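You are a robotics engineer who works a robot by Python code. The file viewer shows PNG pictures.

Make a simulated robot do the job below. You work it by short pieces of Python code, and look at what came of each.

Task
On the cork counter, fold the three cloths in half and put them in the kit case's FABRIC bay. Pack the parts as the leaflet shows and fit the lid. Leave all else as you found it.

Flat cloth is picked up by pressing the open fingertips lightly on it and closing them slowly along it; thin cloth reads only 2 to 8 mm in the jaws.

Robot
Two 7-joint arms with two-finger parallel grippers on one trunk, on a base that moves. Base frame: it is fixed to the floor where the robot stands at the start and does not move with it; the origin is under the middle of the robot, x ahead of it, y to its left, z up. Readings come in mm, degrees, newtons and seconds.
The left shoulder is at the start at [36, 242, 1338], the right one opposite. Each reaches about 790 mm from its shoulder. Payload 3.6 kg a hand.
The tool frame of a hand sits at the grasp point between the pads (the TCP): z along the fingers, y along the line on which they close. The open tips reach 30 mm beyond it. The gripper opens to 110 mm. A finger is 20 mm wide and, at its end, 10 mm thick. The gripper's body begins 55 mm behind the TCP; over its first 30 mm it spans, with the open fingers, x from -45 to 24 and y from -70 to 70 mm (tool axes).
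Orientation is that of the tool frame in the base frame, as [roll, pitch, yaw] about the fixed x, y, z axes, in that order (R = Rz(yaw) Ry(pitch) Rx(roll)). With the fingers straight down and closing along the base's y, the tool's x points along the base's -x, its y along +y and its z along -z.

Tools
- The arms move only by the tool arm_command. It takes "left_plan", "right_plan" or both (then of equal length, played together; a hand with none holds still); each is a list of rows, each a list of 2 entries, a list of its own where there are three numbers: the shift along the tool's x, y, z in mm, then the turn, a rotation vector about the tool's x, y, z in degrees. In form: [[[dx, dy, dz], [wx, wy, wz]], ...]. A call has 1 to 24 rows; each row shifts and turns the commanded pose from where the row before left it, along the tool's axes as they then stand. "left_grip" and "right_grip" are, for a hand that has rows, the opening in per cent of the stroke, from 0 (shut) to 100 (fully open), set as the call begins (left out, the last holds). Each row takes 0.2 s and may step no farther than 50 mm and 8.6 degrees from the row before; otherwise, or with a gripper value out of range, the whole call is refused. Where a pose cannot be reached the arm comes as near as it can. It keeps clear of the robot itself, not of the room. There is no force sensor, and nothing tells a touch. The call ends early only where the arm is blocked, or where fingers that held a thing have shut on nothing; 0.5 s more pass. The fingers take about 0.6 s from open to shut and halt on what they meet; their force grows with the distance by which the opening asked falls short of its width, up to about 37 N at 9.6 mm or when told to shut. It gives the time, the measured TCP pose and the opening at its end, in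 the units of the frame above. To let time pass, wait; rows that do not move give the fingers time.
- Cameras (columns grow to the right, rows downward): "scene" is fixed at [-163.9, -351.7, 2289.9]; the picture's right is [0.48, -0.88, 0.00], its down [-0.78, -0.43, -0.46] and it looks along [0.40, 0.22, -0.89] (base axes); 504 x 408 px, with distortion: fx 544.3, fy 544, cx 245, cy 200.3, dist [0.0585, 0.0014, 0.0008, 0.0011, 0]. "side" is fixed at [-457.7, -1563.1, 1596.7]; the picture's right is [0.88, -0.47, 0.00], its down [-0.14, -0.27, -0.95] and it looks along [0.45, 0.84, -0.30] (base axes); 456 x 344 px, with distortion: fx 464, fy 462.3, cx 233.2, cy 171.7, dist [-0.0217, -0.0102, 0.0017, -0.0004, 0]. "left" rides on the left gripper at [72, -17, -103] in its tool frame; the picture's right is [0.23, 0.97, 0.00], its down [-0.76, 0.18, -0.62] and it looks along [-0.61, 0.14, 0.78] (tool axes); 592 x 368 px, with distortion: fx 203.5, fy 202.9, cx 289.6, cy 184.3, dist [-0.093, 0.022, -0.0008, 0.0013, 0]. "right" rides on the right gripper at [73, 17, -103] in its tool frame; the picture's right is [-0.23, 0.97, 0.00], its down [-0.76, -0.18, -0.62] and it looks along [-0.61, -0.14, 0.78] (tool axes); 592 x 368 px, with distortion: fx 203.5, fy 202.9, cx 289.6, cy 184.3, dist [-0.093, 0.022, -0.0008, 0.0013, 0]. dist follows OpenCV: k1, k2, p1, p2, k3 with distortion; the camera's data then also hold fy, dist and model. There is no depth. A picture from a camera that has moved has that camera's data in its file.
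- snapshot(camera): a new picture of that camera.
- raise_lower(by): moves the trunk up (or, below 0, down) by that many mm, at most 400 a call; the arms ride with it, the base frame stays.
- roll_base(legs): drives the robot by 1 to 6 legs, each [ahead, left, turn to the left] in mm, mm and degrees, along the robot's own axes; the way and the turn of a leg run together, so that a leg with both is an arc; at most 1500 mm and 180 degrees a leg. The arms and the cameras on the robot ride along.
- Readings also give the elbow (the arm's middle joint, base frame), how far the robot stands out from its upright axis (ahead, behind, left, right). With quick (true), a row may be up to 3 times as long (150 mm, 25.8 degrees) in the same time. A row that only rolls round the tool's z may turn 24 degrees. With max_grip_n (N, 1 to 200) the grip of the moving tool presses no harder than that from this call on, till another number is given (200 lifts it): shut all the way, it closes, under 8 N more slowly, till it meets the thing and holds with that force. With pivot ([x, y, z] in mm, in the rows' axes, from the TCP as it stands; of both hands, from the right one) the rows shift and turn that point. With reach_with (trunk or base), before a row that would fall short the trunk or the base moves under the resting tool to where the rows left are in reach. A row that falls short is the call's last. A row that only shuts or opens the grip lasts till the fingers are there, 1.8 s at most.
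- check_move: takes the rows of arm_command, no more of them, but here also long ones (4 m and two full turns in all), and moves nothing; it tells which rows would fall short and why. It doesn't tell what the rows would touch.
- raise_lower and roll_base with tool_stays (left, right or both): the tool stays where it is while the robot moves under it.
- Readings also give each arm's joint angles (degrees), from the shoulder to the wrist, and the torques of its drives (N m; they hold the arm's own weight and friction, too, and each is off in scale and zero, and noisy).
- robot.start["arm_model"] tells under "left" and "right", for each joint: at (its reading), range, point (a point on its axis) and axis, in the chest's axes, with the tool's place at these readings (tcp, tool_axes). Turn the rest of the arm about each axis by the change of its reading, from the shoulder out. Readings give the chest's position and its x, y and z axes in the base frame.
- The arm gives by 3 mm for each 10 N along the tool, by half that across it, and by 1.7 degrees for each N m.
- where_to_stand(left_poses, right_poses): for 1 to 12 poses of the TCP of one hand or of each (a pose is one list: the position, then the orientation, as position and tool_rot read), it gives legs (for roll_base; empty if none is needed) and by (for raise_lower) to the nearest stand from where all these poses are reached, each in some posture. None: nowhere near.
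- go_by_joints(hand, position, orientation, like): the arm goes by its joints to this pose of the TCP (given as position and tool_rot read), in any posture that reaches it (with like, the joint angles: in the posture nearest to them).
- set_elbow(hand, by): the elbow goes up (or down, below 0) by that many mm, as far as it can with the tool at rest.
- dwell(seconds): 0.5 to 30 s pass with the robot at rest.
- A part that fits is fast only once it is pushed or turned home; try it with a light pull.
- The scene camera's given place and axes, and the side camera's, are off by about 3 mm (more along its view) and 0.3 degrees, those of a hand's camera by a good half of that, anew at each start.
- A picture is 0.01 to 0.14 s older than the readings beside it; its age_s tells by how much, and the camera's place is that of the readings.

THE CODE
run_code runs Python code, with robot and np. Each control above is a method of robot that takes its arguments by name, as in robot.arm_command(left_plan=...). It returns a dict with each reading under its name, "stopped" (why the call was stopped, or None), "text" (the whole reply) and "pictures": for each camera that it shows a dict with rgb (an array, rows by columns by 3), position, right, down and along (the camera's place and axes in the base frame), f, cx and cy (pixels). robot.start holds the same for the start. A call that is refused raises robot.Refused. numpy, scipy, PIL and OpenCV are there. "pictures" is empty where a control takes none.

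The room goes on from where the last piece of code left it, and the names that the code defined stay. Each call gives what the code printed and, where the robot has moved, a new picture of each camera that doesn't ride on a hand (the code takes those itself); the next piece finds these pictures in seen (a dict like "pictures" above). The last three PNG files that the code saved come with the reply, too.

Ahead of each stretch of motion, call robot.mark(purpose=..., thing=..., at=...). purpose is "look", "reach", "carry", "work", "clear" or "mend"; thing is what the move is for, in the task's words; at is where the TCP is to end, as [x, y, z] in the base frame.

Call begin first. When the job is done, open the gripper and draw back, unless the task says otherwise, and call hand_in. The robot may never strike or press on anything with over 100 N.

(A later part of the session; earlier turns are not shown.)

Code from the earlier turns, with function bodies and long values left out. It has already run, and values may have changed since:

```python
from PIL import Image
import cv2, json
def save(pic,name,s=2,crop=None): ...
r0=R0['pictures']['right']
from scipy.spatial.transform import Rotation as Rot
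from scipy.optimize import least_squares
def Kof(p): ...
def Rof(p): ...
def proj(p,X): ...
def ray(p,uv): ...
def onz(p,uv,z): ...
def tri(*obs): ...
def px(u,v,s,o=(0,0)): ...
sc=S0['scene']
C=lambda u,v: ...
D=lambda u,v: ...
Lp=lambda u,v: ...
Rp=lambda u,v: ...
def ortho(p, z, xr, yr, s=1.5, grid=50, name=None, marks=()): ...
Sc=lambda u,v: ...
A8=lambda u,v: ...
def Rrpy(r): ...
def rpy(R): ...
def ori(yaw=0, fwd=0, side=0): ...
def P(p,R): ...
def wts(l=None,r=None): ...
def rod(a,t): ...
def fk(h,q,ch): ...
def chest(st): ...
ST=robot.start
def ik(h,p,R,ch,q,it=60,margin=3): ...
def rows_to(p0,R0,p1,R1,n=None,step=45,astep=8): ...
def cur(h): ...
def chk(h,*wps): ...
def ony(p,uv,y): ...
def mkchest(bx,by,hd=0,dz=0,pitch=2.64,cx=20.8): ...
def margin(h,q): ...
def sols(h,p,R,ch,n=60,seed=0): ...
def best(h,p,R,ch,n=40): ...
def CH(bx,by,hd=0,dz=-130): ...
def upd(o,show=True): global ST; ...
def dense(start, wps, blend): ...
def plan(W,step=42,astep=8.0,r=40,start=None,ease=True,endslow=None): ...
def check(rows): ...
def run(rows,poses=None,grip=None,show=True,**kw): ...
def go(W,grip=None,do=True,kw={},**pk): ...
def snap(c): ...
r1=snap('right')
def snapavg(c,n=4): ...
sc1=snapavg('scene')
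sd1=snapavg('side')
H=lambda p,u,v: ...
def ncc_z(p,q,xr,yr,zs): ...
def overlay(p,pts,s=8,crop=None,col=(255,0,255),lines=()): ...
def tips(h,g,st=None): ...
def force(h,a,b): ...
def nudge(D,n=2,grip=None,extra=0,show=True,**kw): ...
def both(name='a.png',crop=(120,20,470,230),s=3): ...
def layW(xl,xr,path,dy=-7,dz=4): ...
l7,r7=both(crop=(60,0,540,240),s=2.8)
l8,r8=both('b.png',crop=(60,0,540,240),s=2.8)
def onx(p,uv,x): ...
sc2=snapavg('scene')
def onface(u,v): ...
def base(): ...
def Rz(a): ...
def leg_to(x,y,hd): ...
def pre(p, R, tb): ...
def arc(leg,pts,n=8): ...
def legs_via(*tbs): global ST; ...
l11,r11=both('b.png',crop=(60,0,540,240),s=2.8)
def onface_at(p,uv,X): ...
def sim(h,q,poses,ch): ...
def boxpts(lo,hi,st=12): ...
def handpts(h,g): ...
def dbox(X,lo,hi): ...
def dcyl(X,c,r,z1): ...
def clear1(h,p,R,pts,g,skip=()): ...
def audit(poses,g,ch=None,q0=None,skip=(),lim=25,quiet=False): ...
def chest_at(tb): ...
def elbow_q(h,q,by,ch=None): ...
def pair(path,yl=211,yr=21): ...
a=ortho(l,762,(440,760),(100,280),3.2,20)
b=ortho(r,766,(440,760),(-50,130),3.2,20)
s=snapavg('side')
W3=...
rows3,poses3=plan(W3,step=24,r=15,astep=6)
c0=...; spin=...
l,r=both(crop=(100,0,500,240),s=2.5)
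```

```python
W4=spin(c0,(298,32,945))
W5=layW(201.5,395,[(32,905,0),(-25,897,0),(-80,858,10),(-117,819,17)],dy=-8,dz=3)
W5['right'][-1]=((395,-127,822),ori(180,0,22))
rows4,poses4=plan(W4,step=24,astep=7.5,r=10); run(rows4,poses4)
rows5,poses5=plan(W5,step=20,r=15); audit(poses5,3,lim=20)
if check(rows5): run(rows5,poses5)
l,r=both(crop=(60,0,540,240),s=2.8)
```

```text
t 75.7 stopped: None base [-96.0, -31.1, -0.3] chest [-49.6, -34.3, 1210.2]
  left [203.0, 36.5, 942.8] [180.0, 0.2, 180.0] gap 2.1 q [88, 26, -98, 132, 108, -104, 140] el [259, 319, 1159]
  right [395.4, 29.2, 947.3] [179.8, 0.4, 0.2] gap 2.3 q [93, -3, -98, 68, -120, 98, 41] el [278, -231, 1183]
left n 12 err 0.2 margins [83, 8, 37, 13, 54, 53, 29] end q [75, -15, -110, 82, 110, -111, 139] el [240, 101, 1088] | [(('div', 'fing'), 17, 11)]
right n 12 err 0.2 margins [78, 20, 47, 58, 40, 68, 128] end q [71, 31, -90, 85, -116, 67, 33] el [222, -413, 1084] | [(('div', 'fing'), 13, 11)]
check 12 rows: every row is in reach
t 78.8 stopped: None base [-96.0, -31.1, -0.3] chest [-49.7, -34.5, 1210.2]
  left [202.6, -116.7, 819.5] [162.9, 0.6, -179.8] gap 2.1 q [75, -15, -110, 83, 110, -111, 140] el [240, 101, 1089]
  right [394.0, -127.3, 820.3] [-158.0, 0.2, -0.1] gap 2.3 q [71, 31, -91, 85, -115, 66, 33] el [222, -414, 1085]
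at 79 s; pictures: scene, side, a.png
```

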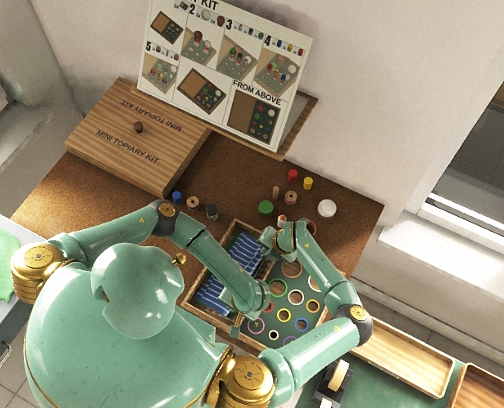

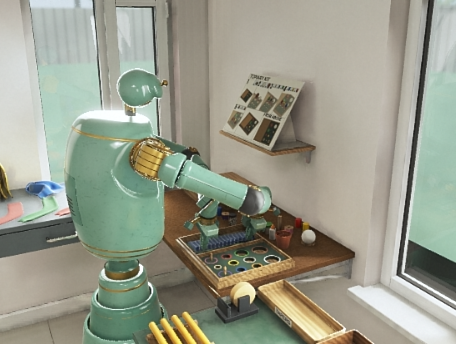

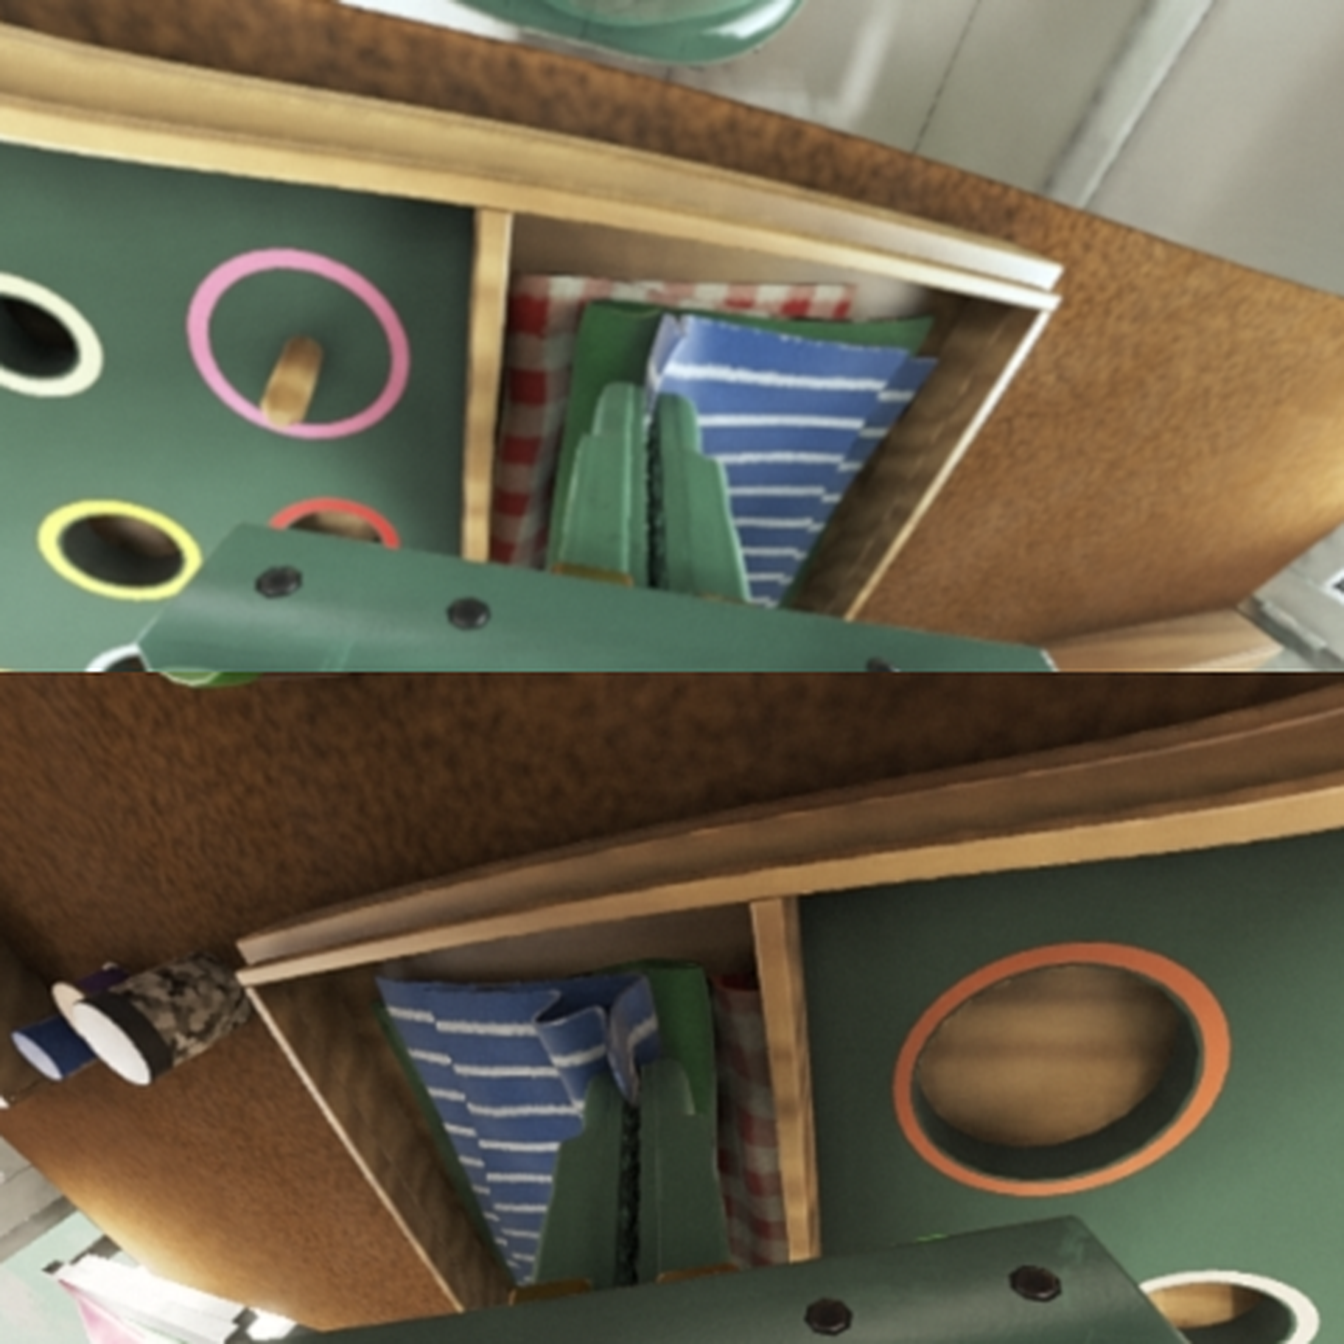

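```python
robot.mark(purpose='clear',thing='blue cloth',at=[215,-40,900])
o=nudge({'left':(0,-1,0),'right':(0,-1,0)},n=1,grip={'left':16,'right':16})
go({'left':[((202,-126,826),ori(0,0,17)),((202,-131,848),ori(0,0,12)),((225,-20,905),ori())],'right':[((394,-138,827),ori(180,0,22)),((394,-148,850),ori(180,0,18)),((392,-120,895),ori(175))]},step=25,r=8)
l13,r13=both('b.png',crop=(60,0,540,240),s=2.8)
a=ortho(l13,778,(120,470),(-200,60),3,20); b=ortho(r13,783,(120,470),(-200,60),3,20)
Image.fromarray(np.hstack([np.array(a),np.array(b)])).save('a.png')
```

```text
left moved [-2.4 -1.4 -0.6] at [200.2, -118.1, 818.9] [163.1, -0.2, -179.7] gap 16.0 dF [-6.5 -2.1 -2.4]
right moved [ 2.1 -1.5  0.9] at [396.1, -128.8, 821.2] [-157.8, -0.3, -0.1] gap 16.4 dF [ 6.2 -2.4  2.5]
check 8 rows: every row is in reach
t 81.8 stopped: None base [-96.0, -31.1, -0.3] chest [-50.0, -34.9, 1211.1]
  left [225.2, -20.4, 905.4] [179.8, 0.1, 179.5] gap 16.0 q [83, 16, -99, 118, 104, -104, 136] el [267, 264, 1126]
  right [390.9, -120.1, 895.6] [180.0, -0.3, -5.0] gap 16.4 q [88, 22, -100, 90, -126, 91, 47] el [263, -370, 1158]
at 82 s; pictures: scene, side, b.png, a.png
```

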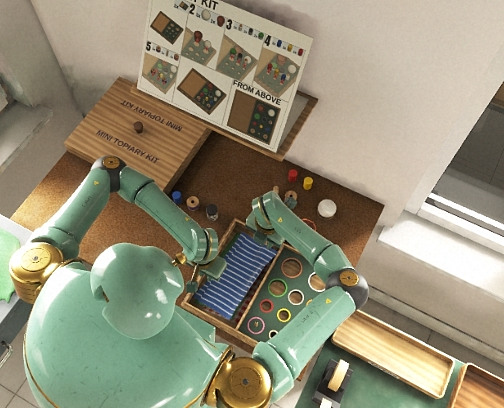

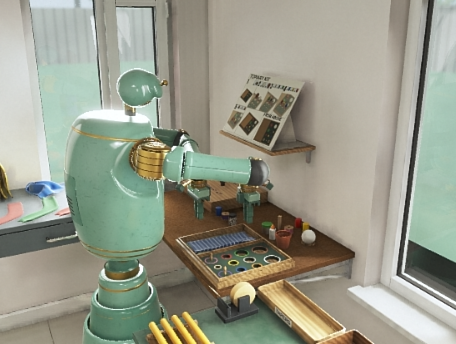

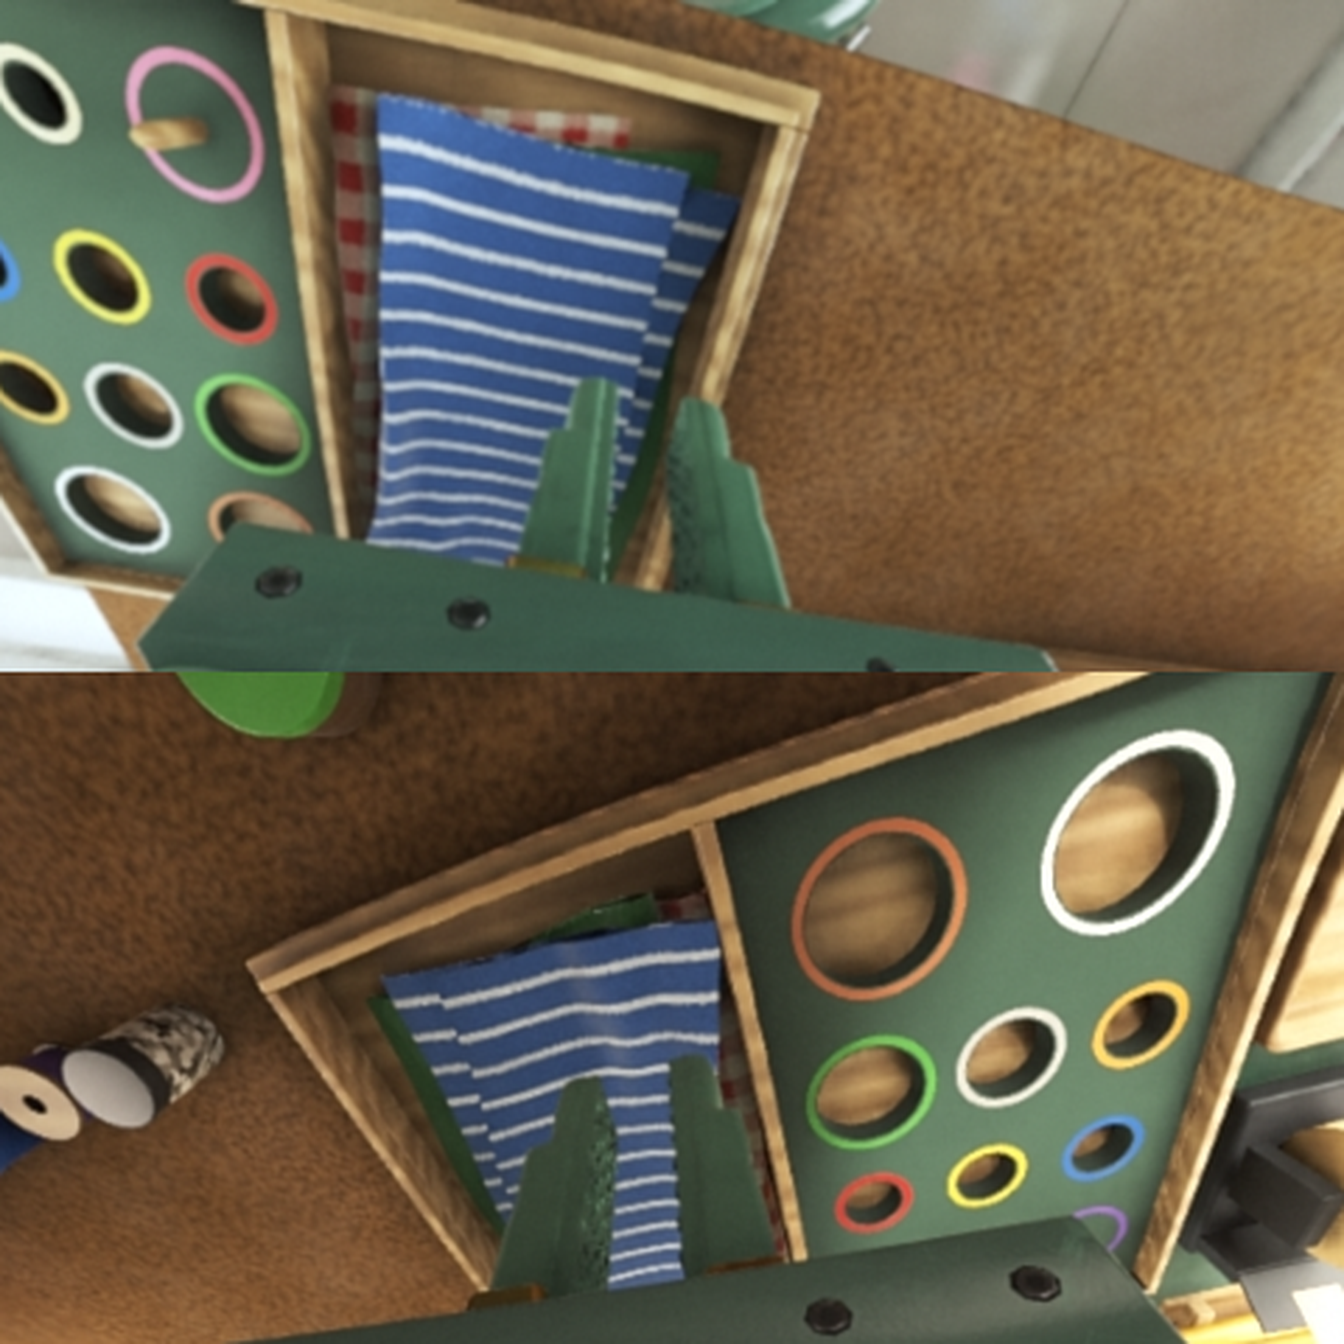

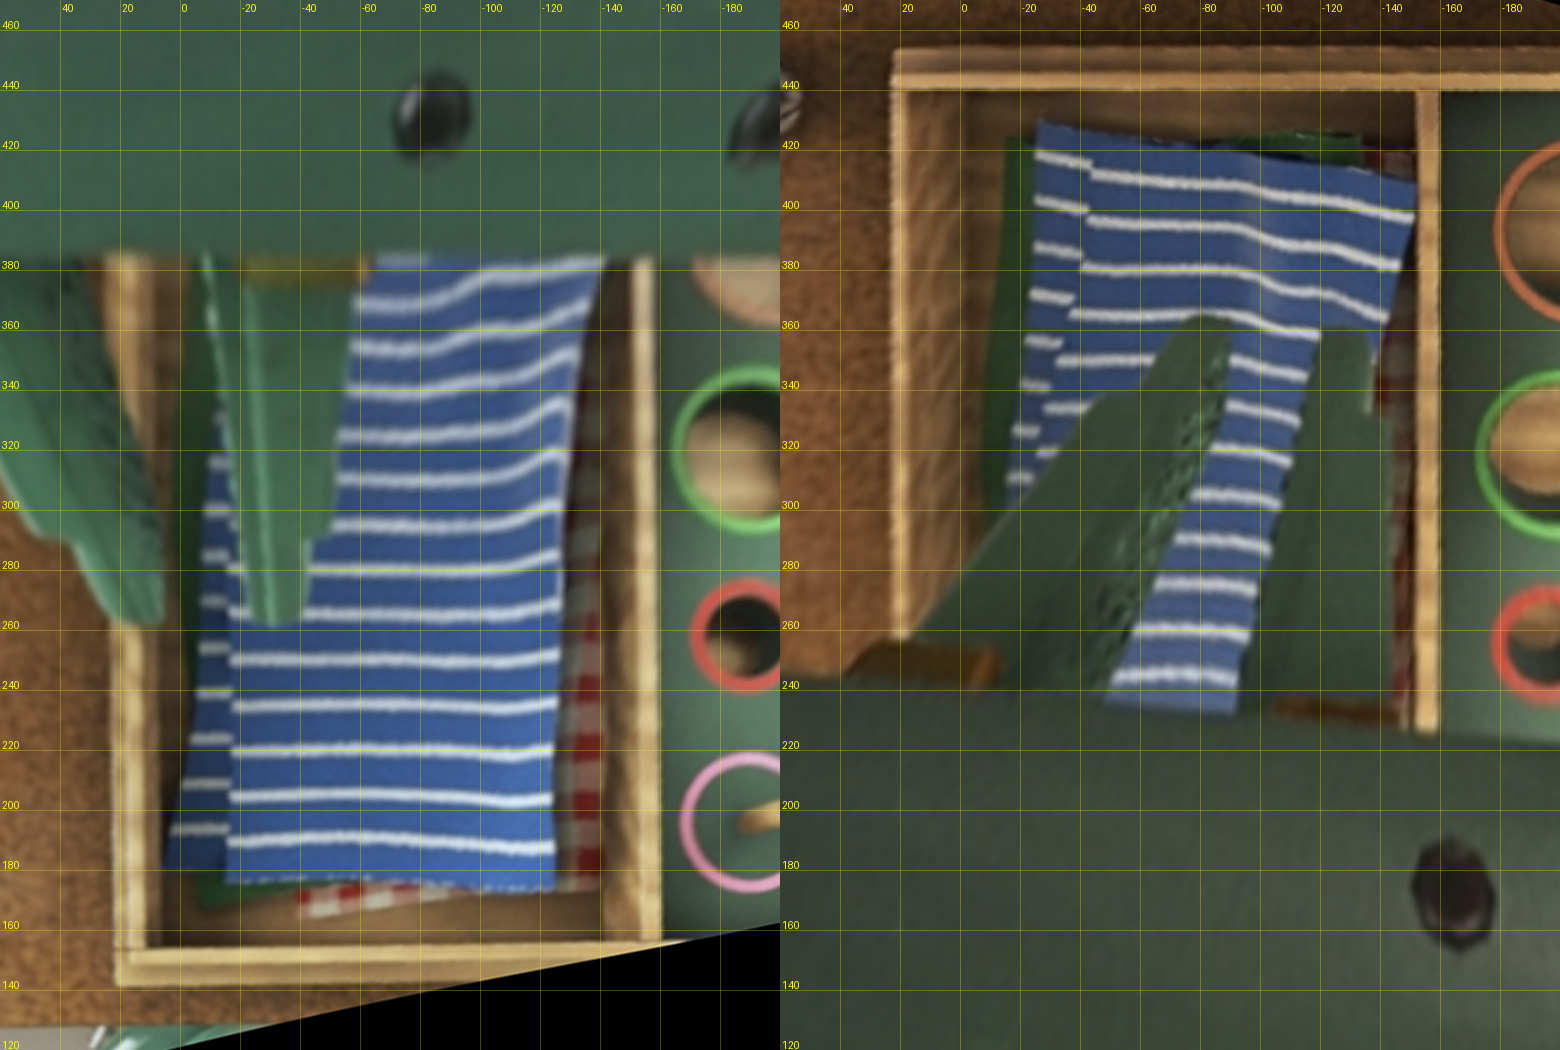

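```python
from scipy.ndimage import map_coordinates, gaussian_filter1d
RING={'pot':[393,-203,31],'ball':[393,-290,31],'green':[318,-195,28],'dark':[318,-251,23],'glue':[318,-305,19.5],'red':[254,-191,19.5],'yellow':[254,-246,19.5],'blue':[254,-301,19.5],'pink':[192,-191,24],'dowel':[192,-246,14],'purple':[192,-300,24]}
ZI=780.
def adj(p,d):
    # camera moved by d[:3] (world mm) and turned by d[3:] (world rotvec, deg) about its centre
    q=dict(p); M=Rot.from_rotvec(d[3:],degrees=True).as_matrix(); R=Rof(p)@M.T
    q['position']=p['position']+d[:3]; q['right'],q['down'],q['along']=R; return q
def samp(p,uv):
    return np.stack([map_coordinates(p['rgb'][...,c].astype('f4'),[uv[:,1],uv[:,0]],order=1,mode='nearest') for c in range(3)],1)
def handmask(h,g,pad=3):
    c=CAM0[h]; m=np.zeros((368,592),'u1'); 
    for k in (-1,1):
        for (t,z0,z1) in ((11,14,31),(20,-55,15)):
            y=sorted([k*g/2,k*(g/2+t)]); X=boxpts(np.array([-11,y[0],z0]),np.array([11,y[1],z1]),8)
            cv2.fillConvexPoly(m,cv2.convexHull(proj(c,X).astype('i4')),1)
    poly=np.array([[0,368],[0,290],[95,215],[112,186],[145,184],[440,226],[592,330],[592,368]]) if h=='left' else np.array([[0,368],[100,290],[135,236],[430,190],[465,184],[497,235],[592,290],[592,368]])
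    cv2.fillPoly(m,[poly],1); return cv2.dilate(m,np.ones((2*pad+1,2*pad+1),'u1'))
def totool(p,h,st):
    t=np.array(st[h+'_position']);R=Rrpy(st[h+'_tool_rot']); q={k:v for k,v in p.items() if k!='rgb'}
    q['position']=R.T@(p['position']-t); q['right'],q['down'],q['along']=Rof(p)@R; return q
CAM0={'left':totool(l13,'left',ST),'right':totool(r13,'right',ST)}
print(CAM0['right']['position'],CAM0['left']['position'])
def ringmap(p,name,z,rad,mask=None,n=72):
    # how ring-like (not green insert) each sample is
    cx,cy,r=RING[name]; a=np.linspace(0,2*np.pi,n,endpoint=False)
    X=np.stack([cx+np.outer(np.cos(a),rad),cy+np.outer(np.sin(a),rad),np.full((n,len(rad)),z)],-1)
    uv=proj(p,X.reshape(-1,3)); c=(X.reshape(-1,3)-p['position'])@Rof(p).T; Hh,Ww=p['rgb'].shape[:2]
    ok=(uv[:,0]>2)&(uv[:,0]<Ww-3)&(uv[:,1]>2)&(uv[:,1]<Hh-3)&(c[:,2]>0)&((c[:,0]**2+c[:,1]**2)<4.5*c[:,2]**2)
    if mask is not None: ok&=mask[np.clip(uv[:,1].astype(int),0,Hh-1),np.clip(uv[:,0].astype(int),0,Ww-1)]==0
    return X,samp(p,uv).reshape(n,-1,3),ok.reshape(n,-1).all(1)
def ring_edges(p,names,mask=None,w=3.5,z=None,inner=False):
    out=[]; z=ZI if z is None else z
    for nm in names:
        r=RING[nm][2]; rad=r+np.arange(-w-1,w+1.01,.2); X,I,ok=ringmap(p,nm,z,rad,mask)
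        if ok.sum()<8: continue
        bg=np.median(I[ok][:,-4:].reshape(-1,3),0); D=np.linalg.norm(I-bg,axis=2)
        for i in np.where(ok)[0]:
            d=np.linalg.norm(I[i]-I[i,-3:].mean(0),axis=1)
            if np.linalg.norm(I[i,-3:].mean(0)-bg)>30: continue
            g=-gaussian_filter1d(d,2,order=1); j=np.argmax(g[3:-3])+3
            if d.max()<30 or j in (3,len(g)-4): continue
            o=0.5*(g[j-1]-g[j+1])/(g[j-1]-2*g[j]+g[j+1]-1e-9); Xe=X[i,j]+(X[i,j+1]-X[i,j])*o
            out.append((nm,proj(p,Xe)[0]))
    return out
def ring_res(p,E,ring=None,z=None):
    ring=ring or RING; uv=np.array([e[1] for e in E]); X=onz(p,uv,ZI if z is None else z); C=np.array([ring[e[0]] for e in E])
    d=X[:,:2]-C[:,:2]; n=np.linalg.norm(d,axis=1); Y=np.c_[C[:,:2]+d/n[:,None]*C[:,2:3],X[:,2]]
    T=np.c_[-d[:,1]/n,d[:,0]/n,0*n]; a=proj(p,Y); t=proj(p,Y+T*.1)-a; t/=np.linalg.norm(t,axis=1)[:,None]
    e=uv-a; return np.sign(n-C[:,2])*np.abs(e[:,0]*t[:,1]-e[:,1]*t[:,0])
def drawrings(p,s=2.5,crop=None):
    a=np.linspace(0,2*np.pi,60); return overlay(p,[],s,crop,lines=[np.c_[c[0]+c[2]*np.cos(a),c[1]+c[2]*np.sin(a),np.full(60,ZI)] for c in RING.values()])
# scene camera first: ring centres and radii
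scA=sc2
sc_pics=[sc1,sc2,snapavg('scene')]
for it in range(2):
    for nm in RING:
        E=[]
        for p in (sc1,sc2): E+=ring_edges(p,[nm],w=4)
        f=least_squares(lambda v:ring_res(sc1,E,{nm:v}),RING[nm],loss='cauchy',f_scale=.15); RING[nm]=list(f.x)
for k,v in RING.items(): print(k,np.round(v,1))
drawrings(sc1,12,(235,250,345,365)).save('a.png'); drawrings(r13).save('b.png'); drawrings(r1).save('c.png')
```

```text
[  73.71999855   17.18765537 -103.61542509] [  71.76553452  -17.56669506 -103.68736316]
pot [ 391.3 -203.2   30.9]
ball [ 389.8 -289.9   30.1]
green [ 317.6 -194.4   27.8]
dark [ 317.5 -253.1   23. ]
glue [ 320.3 -308.4   22.5]
red [ 254.8 -191.7   19.3]
yellow [ 254.5 -246.2   19. ]
blue [ 256.2 -301.1   19.4]
pink [ 191.6 -191.2   23.8]
dowel [ 191.8 -246.3   13.8]
purple [ 191.4 -301.1   23.7]
at 82 s; pictures: a.png, b.png, c.png
```

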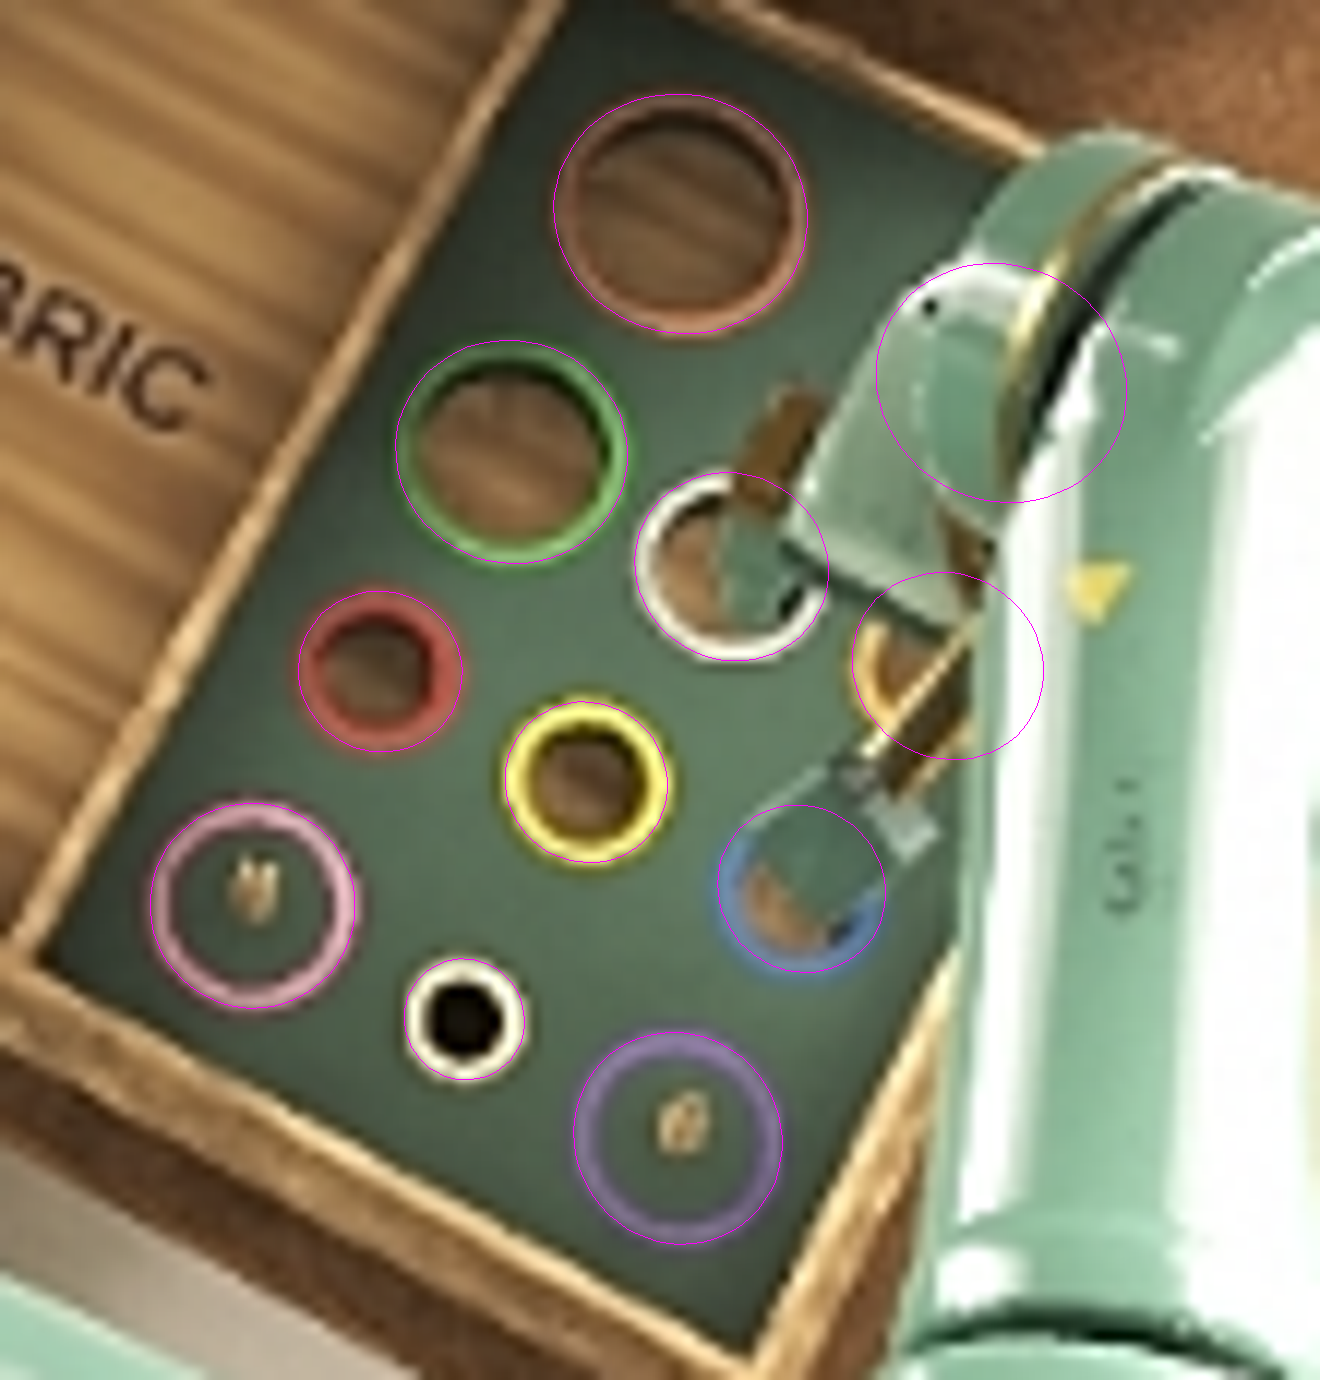

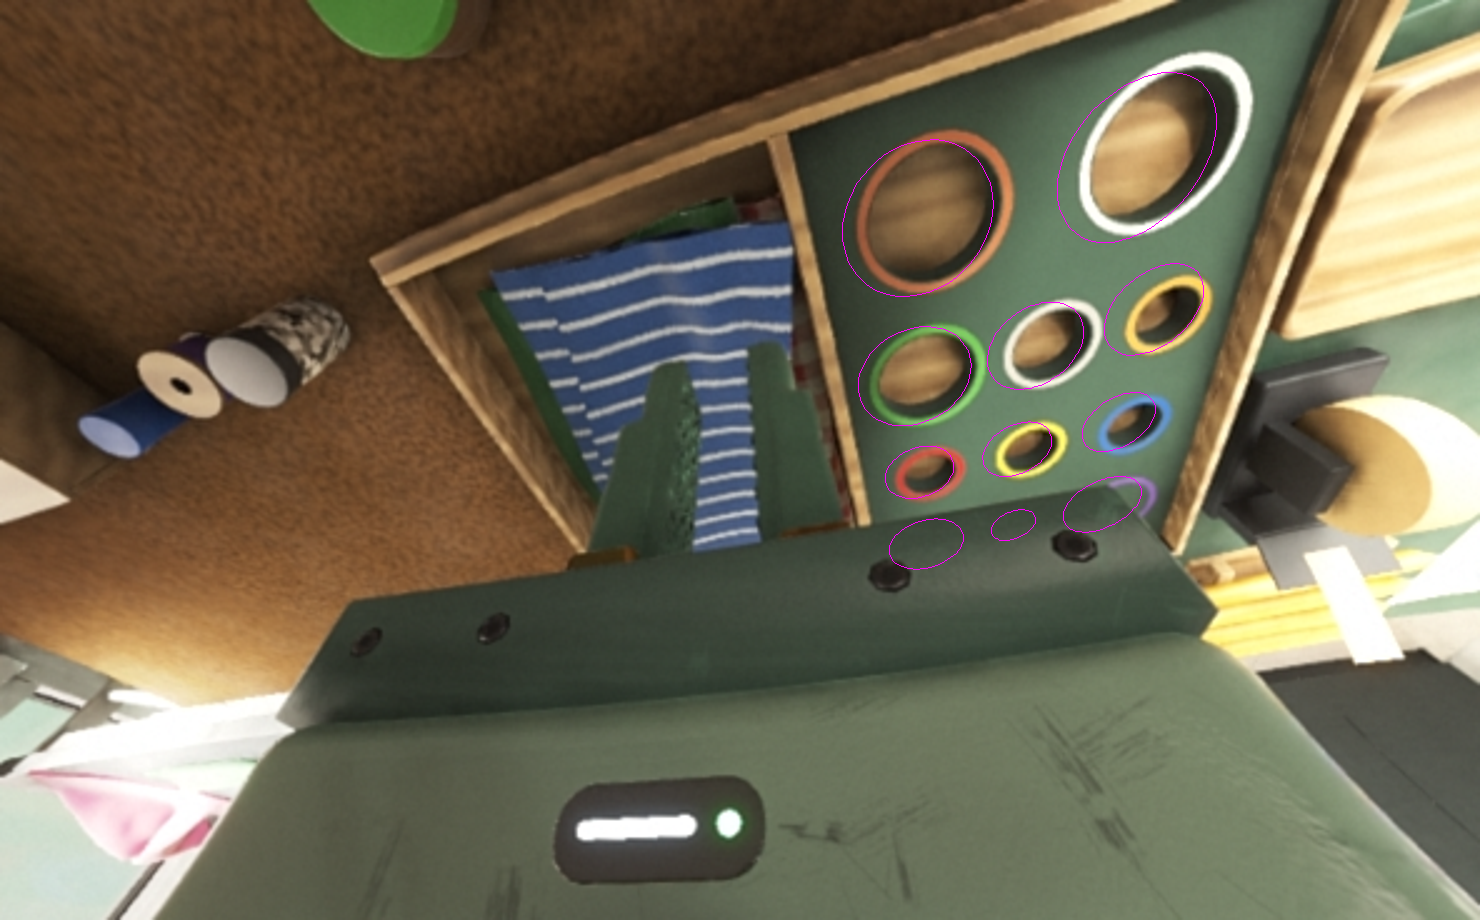

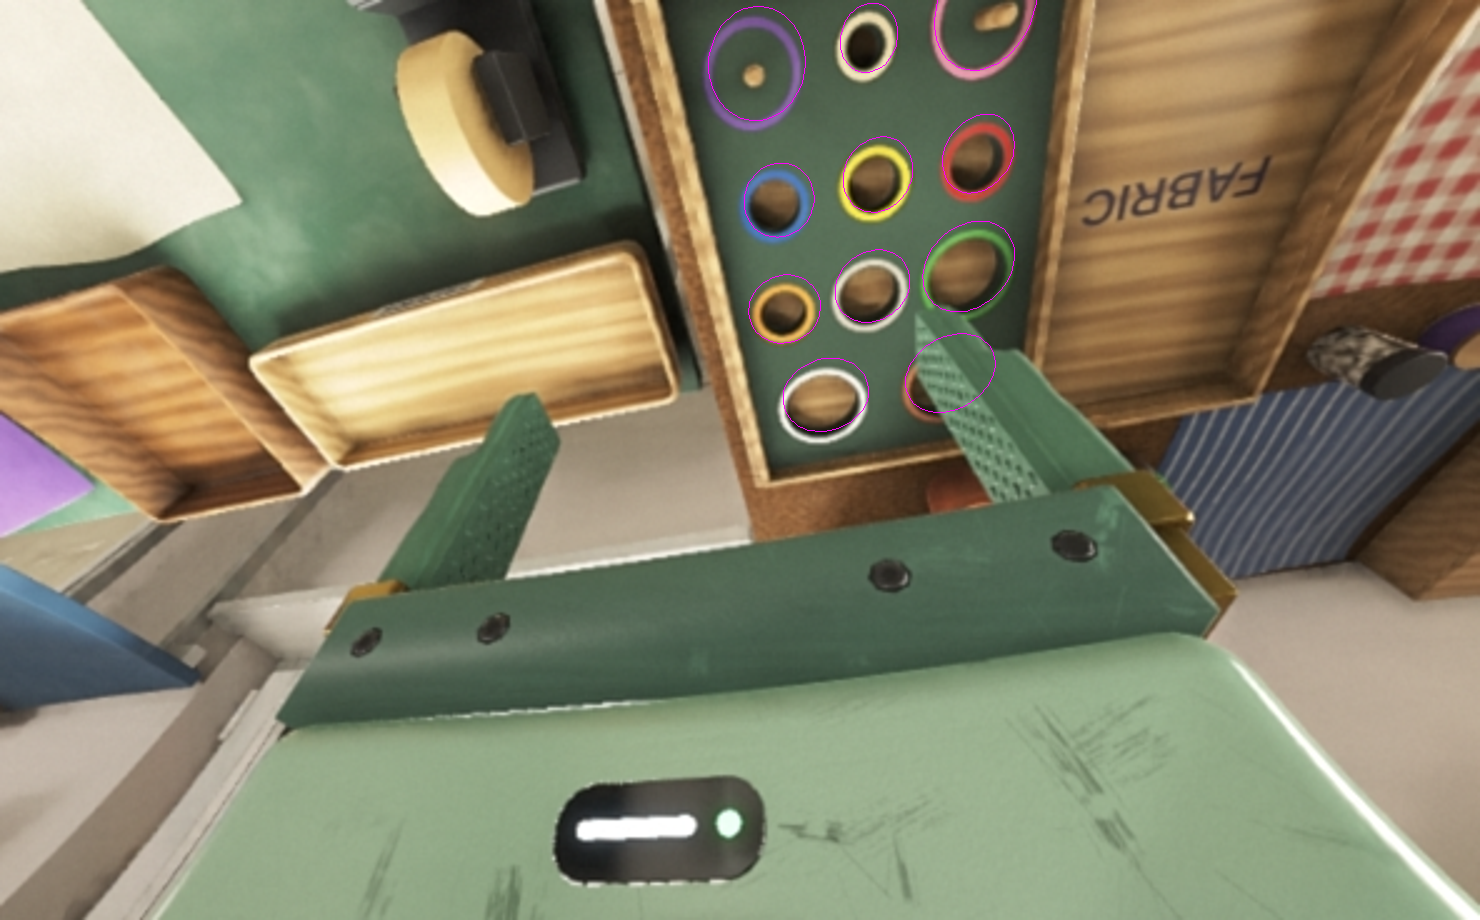

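```python
RING.update({'ball':[391.3,-290,31],'glue':[317.6,-305,19.5],'dark':[317.6,-252,23],'blue':[254.6,-301,19.3]})
for it in range(2):
    for nm in ('ball','glue','dark','blue'):
        E=ring_edges(sc,[nm],w=4); f=least_squares(lambda v:ring_res(sc,E,{nm:v}),RING[nm],loss='cauchy',f_scale=.15); RING[nm]=list(f.x)
def ringscore(p,names,mask):
    a=np.linspace(0,2*np.pi,24,endpoint=False); P=[]
    for nm in names:
        c=RING[nm]
        for dr in (-2,2.5): P.append(np.c_[c[0]+(c[2]+dr)*np.cos(a),c[1]+(c[2]+dr)*np.sin(a),np.full(24,ZI)])
    P=np.vstack(P); img=p['rgb'].astype('f4')
    def f(d):
        uv=proj(p,P-d); u=np.clip(uv[:,0].round().astype(int),0,591); v=np.clip(uv[:,1].round().astype(int),0,367)
        ok=(uv[:,0]>0)&(uv[:,0]<591)&(uv[:,1]>0)&(uv[:,1]<367)&(mask[v,u]==0); I=img[v,u].reshape(-1,2,24,3); ok=ok.reshape(-1,2,24).all(1)
        o=I[:,1]; green=(o[...,1]>o[...,0]+8)&(o[...,1]>o[...,2])&(o[...,1]<o[...,2]+40)
        return (np.minimum(np.linalg.norm(I[:,0]-o,axis=2),70)*ok*green).sum()
    return f
def locate(p,h,g,names=None,mask=None,d0=None,rs=.6,verbose=True,span=12):
    names=names or list(RING); m=handmask(h,g)
    if mask is not None: m=m|mask
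    if d0 is None:
        f=ringscore(p,names,m); G=np.arange(-span,span+1,2.); best=max(((f(np.array([x,y,z])),x,y,z) for x in G for y in G for z in np.arange(-12,7,3.)))
        d=np.r_[best[1:],0,0,0]
    else: d=np.array(d0,float)
    for w in (3.5,2.5,2):
        E=ring_edges(adj(p,d),names,m,w=w)
        f=least_squares(lambda v:np.r_[ring_res(adj(p,v),E),v[3:]/rs*.6],d,loss='soft_l1',f_scale=.3); d=f.x
    r=ring_res(adj(p,d),E)
    if verbose: print('locate',d.round(2),'n',len(E),sorted({e[0] for e in E}),'rms',np.round(np.sqrt(np.median(r**2)),2))
    return d,E
PICS=[(r13,'right',16),(r11,'right',19),(r8,'right',19),(r7,'right',9),(r1,'right',110),(r0,'right',110),(l13,'left',16),(l11,'left',19),(l8,'left',19),(l7,'left',9)]
LOC=[locate(*a) for a in PICS]
names=list(RING); Es=[ring_edges(sc1,[n for n in names if n not in('ball','glue','dark','blue')],w=3),ring_edges(sc,[n for n in names if n not in ('red','pink','dowel','purple')],w=3)]
def ba(v):
    R={n:v[3*i:3*i+3] for i,n in enumerate(names)}; out=[ring_res(sc,E,R)*2 for E in Es]
    for j,((p,h,g),(d,E)) in enumerate(zip(PICS,LOC)):
        dd=v[33+6*j:39+6*j]; out+= [ring_res(adj(p,dd),E,R),dd[3:]*.5]
    return np.concatenate(out)
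f=least_squares(ba,np.r_[np.concatenate([RING[n] for n in names]),np.concatenate([l[0] for l in LOC])],loss='soft_l1',f_scale=.3,max_nfev=15)
for i,n in enumerate(names): RING[n]=list(f.x[3*i:3*i+3]); print(n,np.round(RING[n],2))
print(f.x[33:].reshape(-1,6).round(2), np.sqrt(np.median(f.fun**2)))
```

```text
locate [-2.24  5.1  -5.22  0.13  0.07  0.14] n 450 ['ball', 'blue', 'dark', 'glue', 'green', 'pot', 'red', 'yellow'] rms 0.19
locate [-1.86  5.34 -5.83  0.03  0.26  0.12] n 421 ['ball', 'blue', 'dark', 'glue', 'green', 'pot', 'red', 'yellow'] rms 0.16
locate [-1.9   5.16 -6.03  0.04  0.17  0.07] n 289 ['ball', 'blue', 'dark', 'glue', 'green', 'pot'] rms 0.16
locate [-1.61  4.75 -5.99  0.2   0.35  0.03] n 166 ['ball', 'blue', 'dark', 'glue', 'green', 'pot'] rms 0.25
locate [-1.4   4.8  -4.67 -0.27  0.29 -0.02] n 623 ['ball', 'blue', 'dark', 'dowel', 'glue', 'green', 'pink', 'pot', 'purple', 'red', 'yellow'] rms 0.14
locate [-2.4   4.66 -3.84 -0.26  0.23 -0.1 ] n 298 ['ball', 'dark', 'glue', 'green', 'pot'] rms 0.13
locate [-2.32  2.21  5.9  -0.08  0.05 -0.88] n 582 ['ball', 'blue', 'dark', 'dowel', 'glue', 'green', 'pink', 'pot', 'purple', 'red', 'yellow'] rms 0.16
locate [-2.47  2.17  5.95 -0.11  0.05 -0.74] n 583 ['ball', 'blue', 'dark', 'dowel', 'glue', 'green', 'pink', 'pot', 'purple', 'red', 'yellow'] rms 0.15
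locate [-3.15  2.07  6.   -0.11  0.2  -0.99] n 554 ['ball', 'blue', 'dark', 'dowel', 'glue', 'green', 'pink', 'purple', 'red', 'yellow'] rms 0.16
locate [-5.72  1.19  5.59 -0.25  0.77 -0.84] n 238 ['blue', 'dowel', 'glue', 'pink', 'red', 'yellow'] rms 0.22
pot [ 391.43 -203.14   30.84]
ball [ 391.39 -290.41   30.55]
green [ 317.52 -194.12   27.72]
dark [ 317.45 -253.14   22.9 ]
glue [ 317.44 -306.25   18.89]
red [ 254.8  -191.2    19.24]
yellow [ 254.61 -246.12   18.95]
blue [ 254.51 -301.18   18.95]
pink [ 191.62 -191.12   23.71]
dowel [ 191.62 -246.21   13.71]
purple [ 191.53 -301.2    23.64]
[[-1.75  4.85 -5.23  0.18  0.16  0.09]
 [-1.81  4.93 -5.38  0.14  0.23  0.11]
 [-1.86  5.08 -5.63  0.12  0.15  0.11]
 [-1.61  4.98 -5.96  0.13  0.33  0.07]
 [-0.99  3.98 -4.18 -0.13  0.38  0.  ]
 [-0.69  4.19 -3.77 -0.2   0.46  0.01]
 [-1.78  3.55  5.63 -0.28  0.15 -0.96]
 [-1.96  3.46  5.86 -0.32  0.16 -0.82]
 [-2.58  3.39  5.61 -0.35  0.32 -1.04]
 [-5.97  1.16  5.42 -0.18  0.64 -0.84]] 0.1309979416873592
at 82 s; pictures: none, as the robot has not moved
```

```python
ZC=755.
PART={'ball':dict(c=[614,-213],prof=[(28*np.sin(t),31-28*np.cos(t)) for t in np.linspace(.2,np.pi-.2,9)]),
'pot':dict(c=[509,-189],prof=[(23,0),(29,55),(31.5,55),(31.5,64)]),
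'glue':dict(c=[509,-112],prof=[(13,0),(13,50),(8,52),(8,58),(2,72)]),
'dark':dict(c=[430,87],prof=[(17.5,0),(17.5,54)]),
'green':dict(c=[520,-48],prof=[(22.5,0),(22.5,46)]),
'blue':dict(c=[426,214],prof=[(13,0),(13,40)]),'yellow':dict(c=[670,-122],prof=[(13,0),(13,40)]),'red':dict(c=[671,-68],prof=[(13,0),(13,40)]),
'pink':dict(c=[601,-97],prof=[(19,0),(19,33)]),'purple':dict(c=[434,160],prof=[(19,0),(19,33)]),'dowel':dict(c=[584,-50],prof=[(7.5,0),(7.5,70)])}
def circ(c,r,z,n=48):
    a=np.linspace(0,2*np.pi,n); return np.c_[c[0]+r*np.cos(a),c[1]+r*np.sin(a),np.full(n,z)]
def drawparts(p,s,crop,names=None,gain=1.3):
    q=dict(p); q['rgb']=np.clip(p['rgb']*gain,0,255).astype('u1')
    return overlay(q,[],s,crop,lines=[circ(PART[n]['c'],r,ZC+z) for n in (names or PART) for r,z in PART[n]['prof']],col=(0,255,255))
dR=np.array([-1.8,5,-5.5,.13,.2,.1])
drawparts(adj(r0,f.x[33:].reshape(-1,6)[5]),9,(430,125,592,225),['pot','glue','green','dowel','pink','red']).save('a.png')
drawparts(adj(r13,dR),9,(20,100,160,195),['dark','purple','blue']).save('b.png')
drawparts(sd1,18,(250,208,325,255),['ball','pot','glue','green','dowel','pink','red','yellow']).save('c.png')
```

```text
at 82 s; pictures: a.png, b.png, c.png
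```

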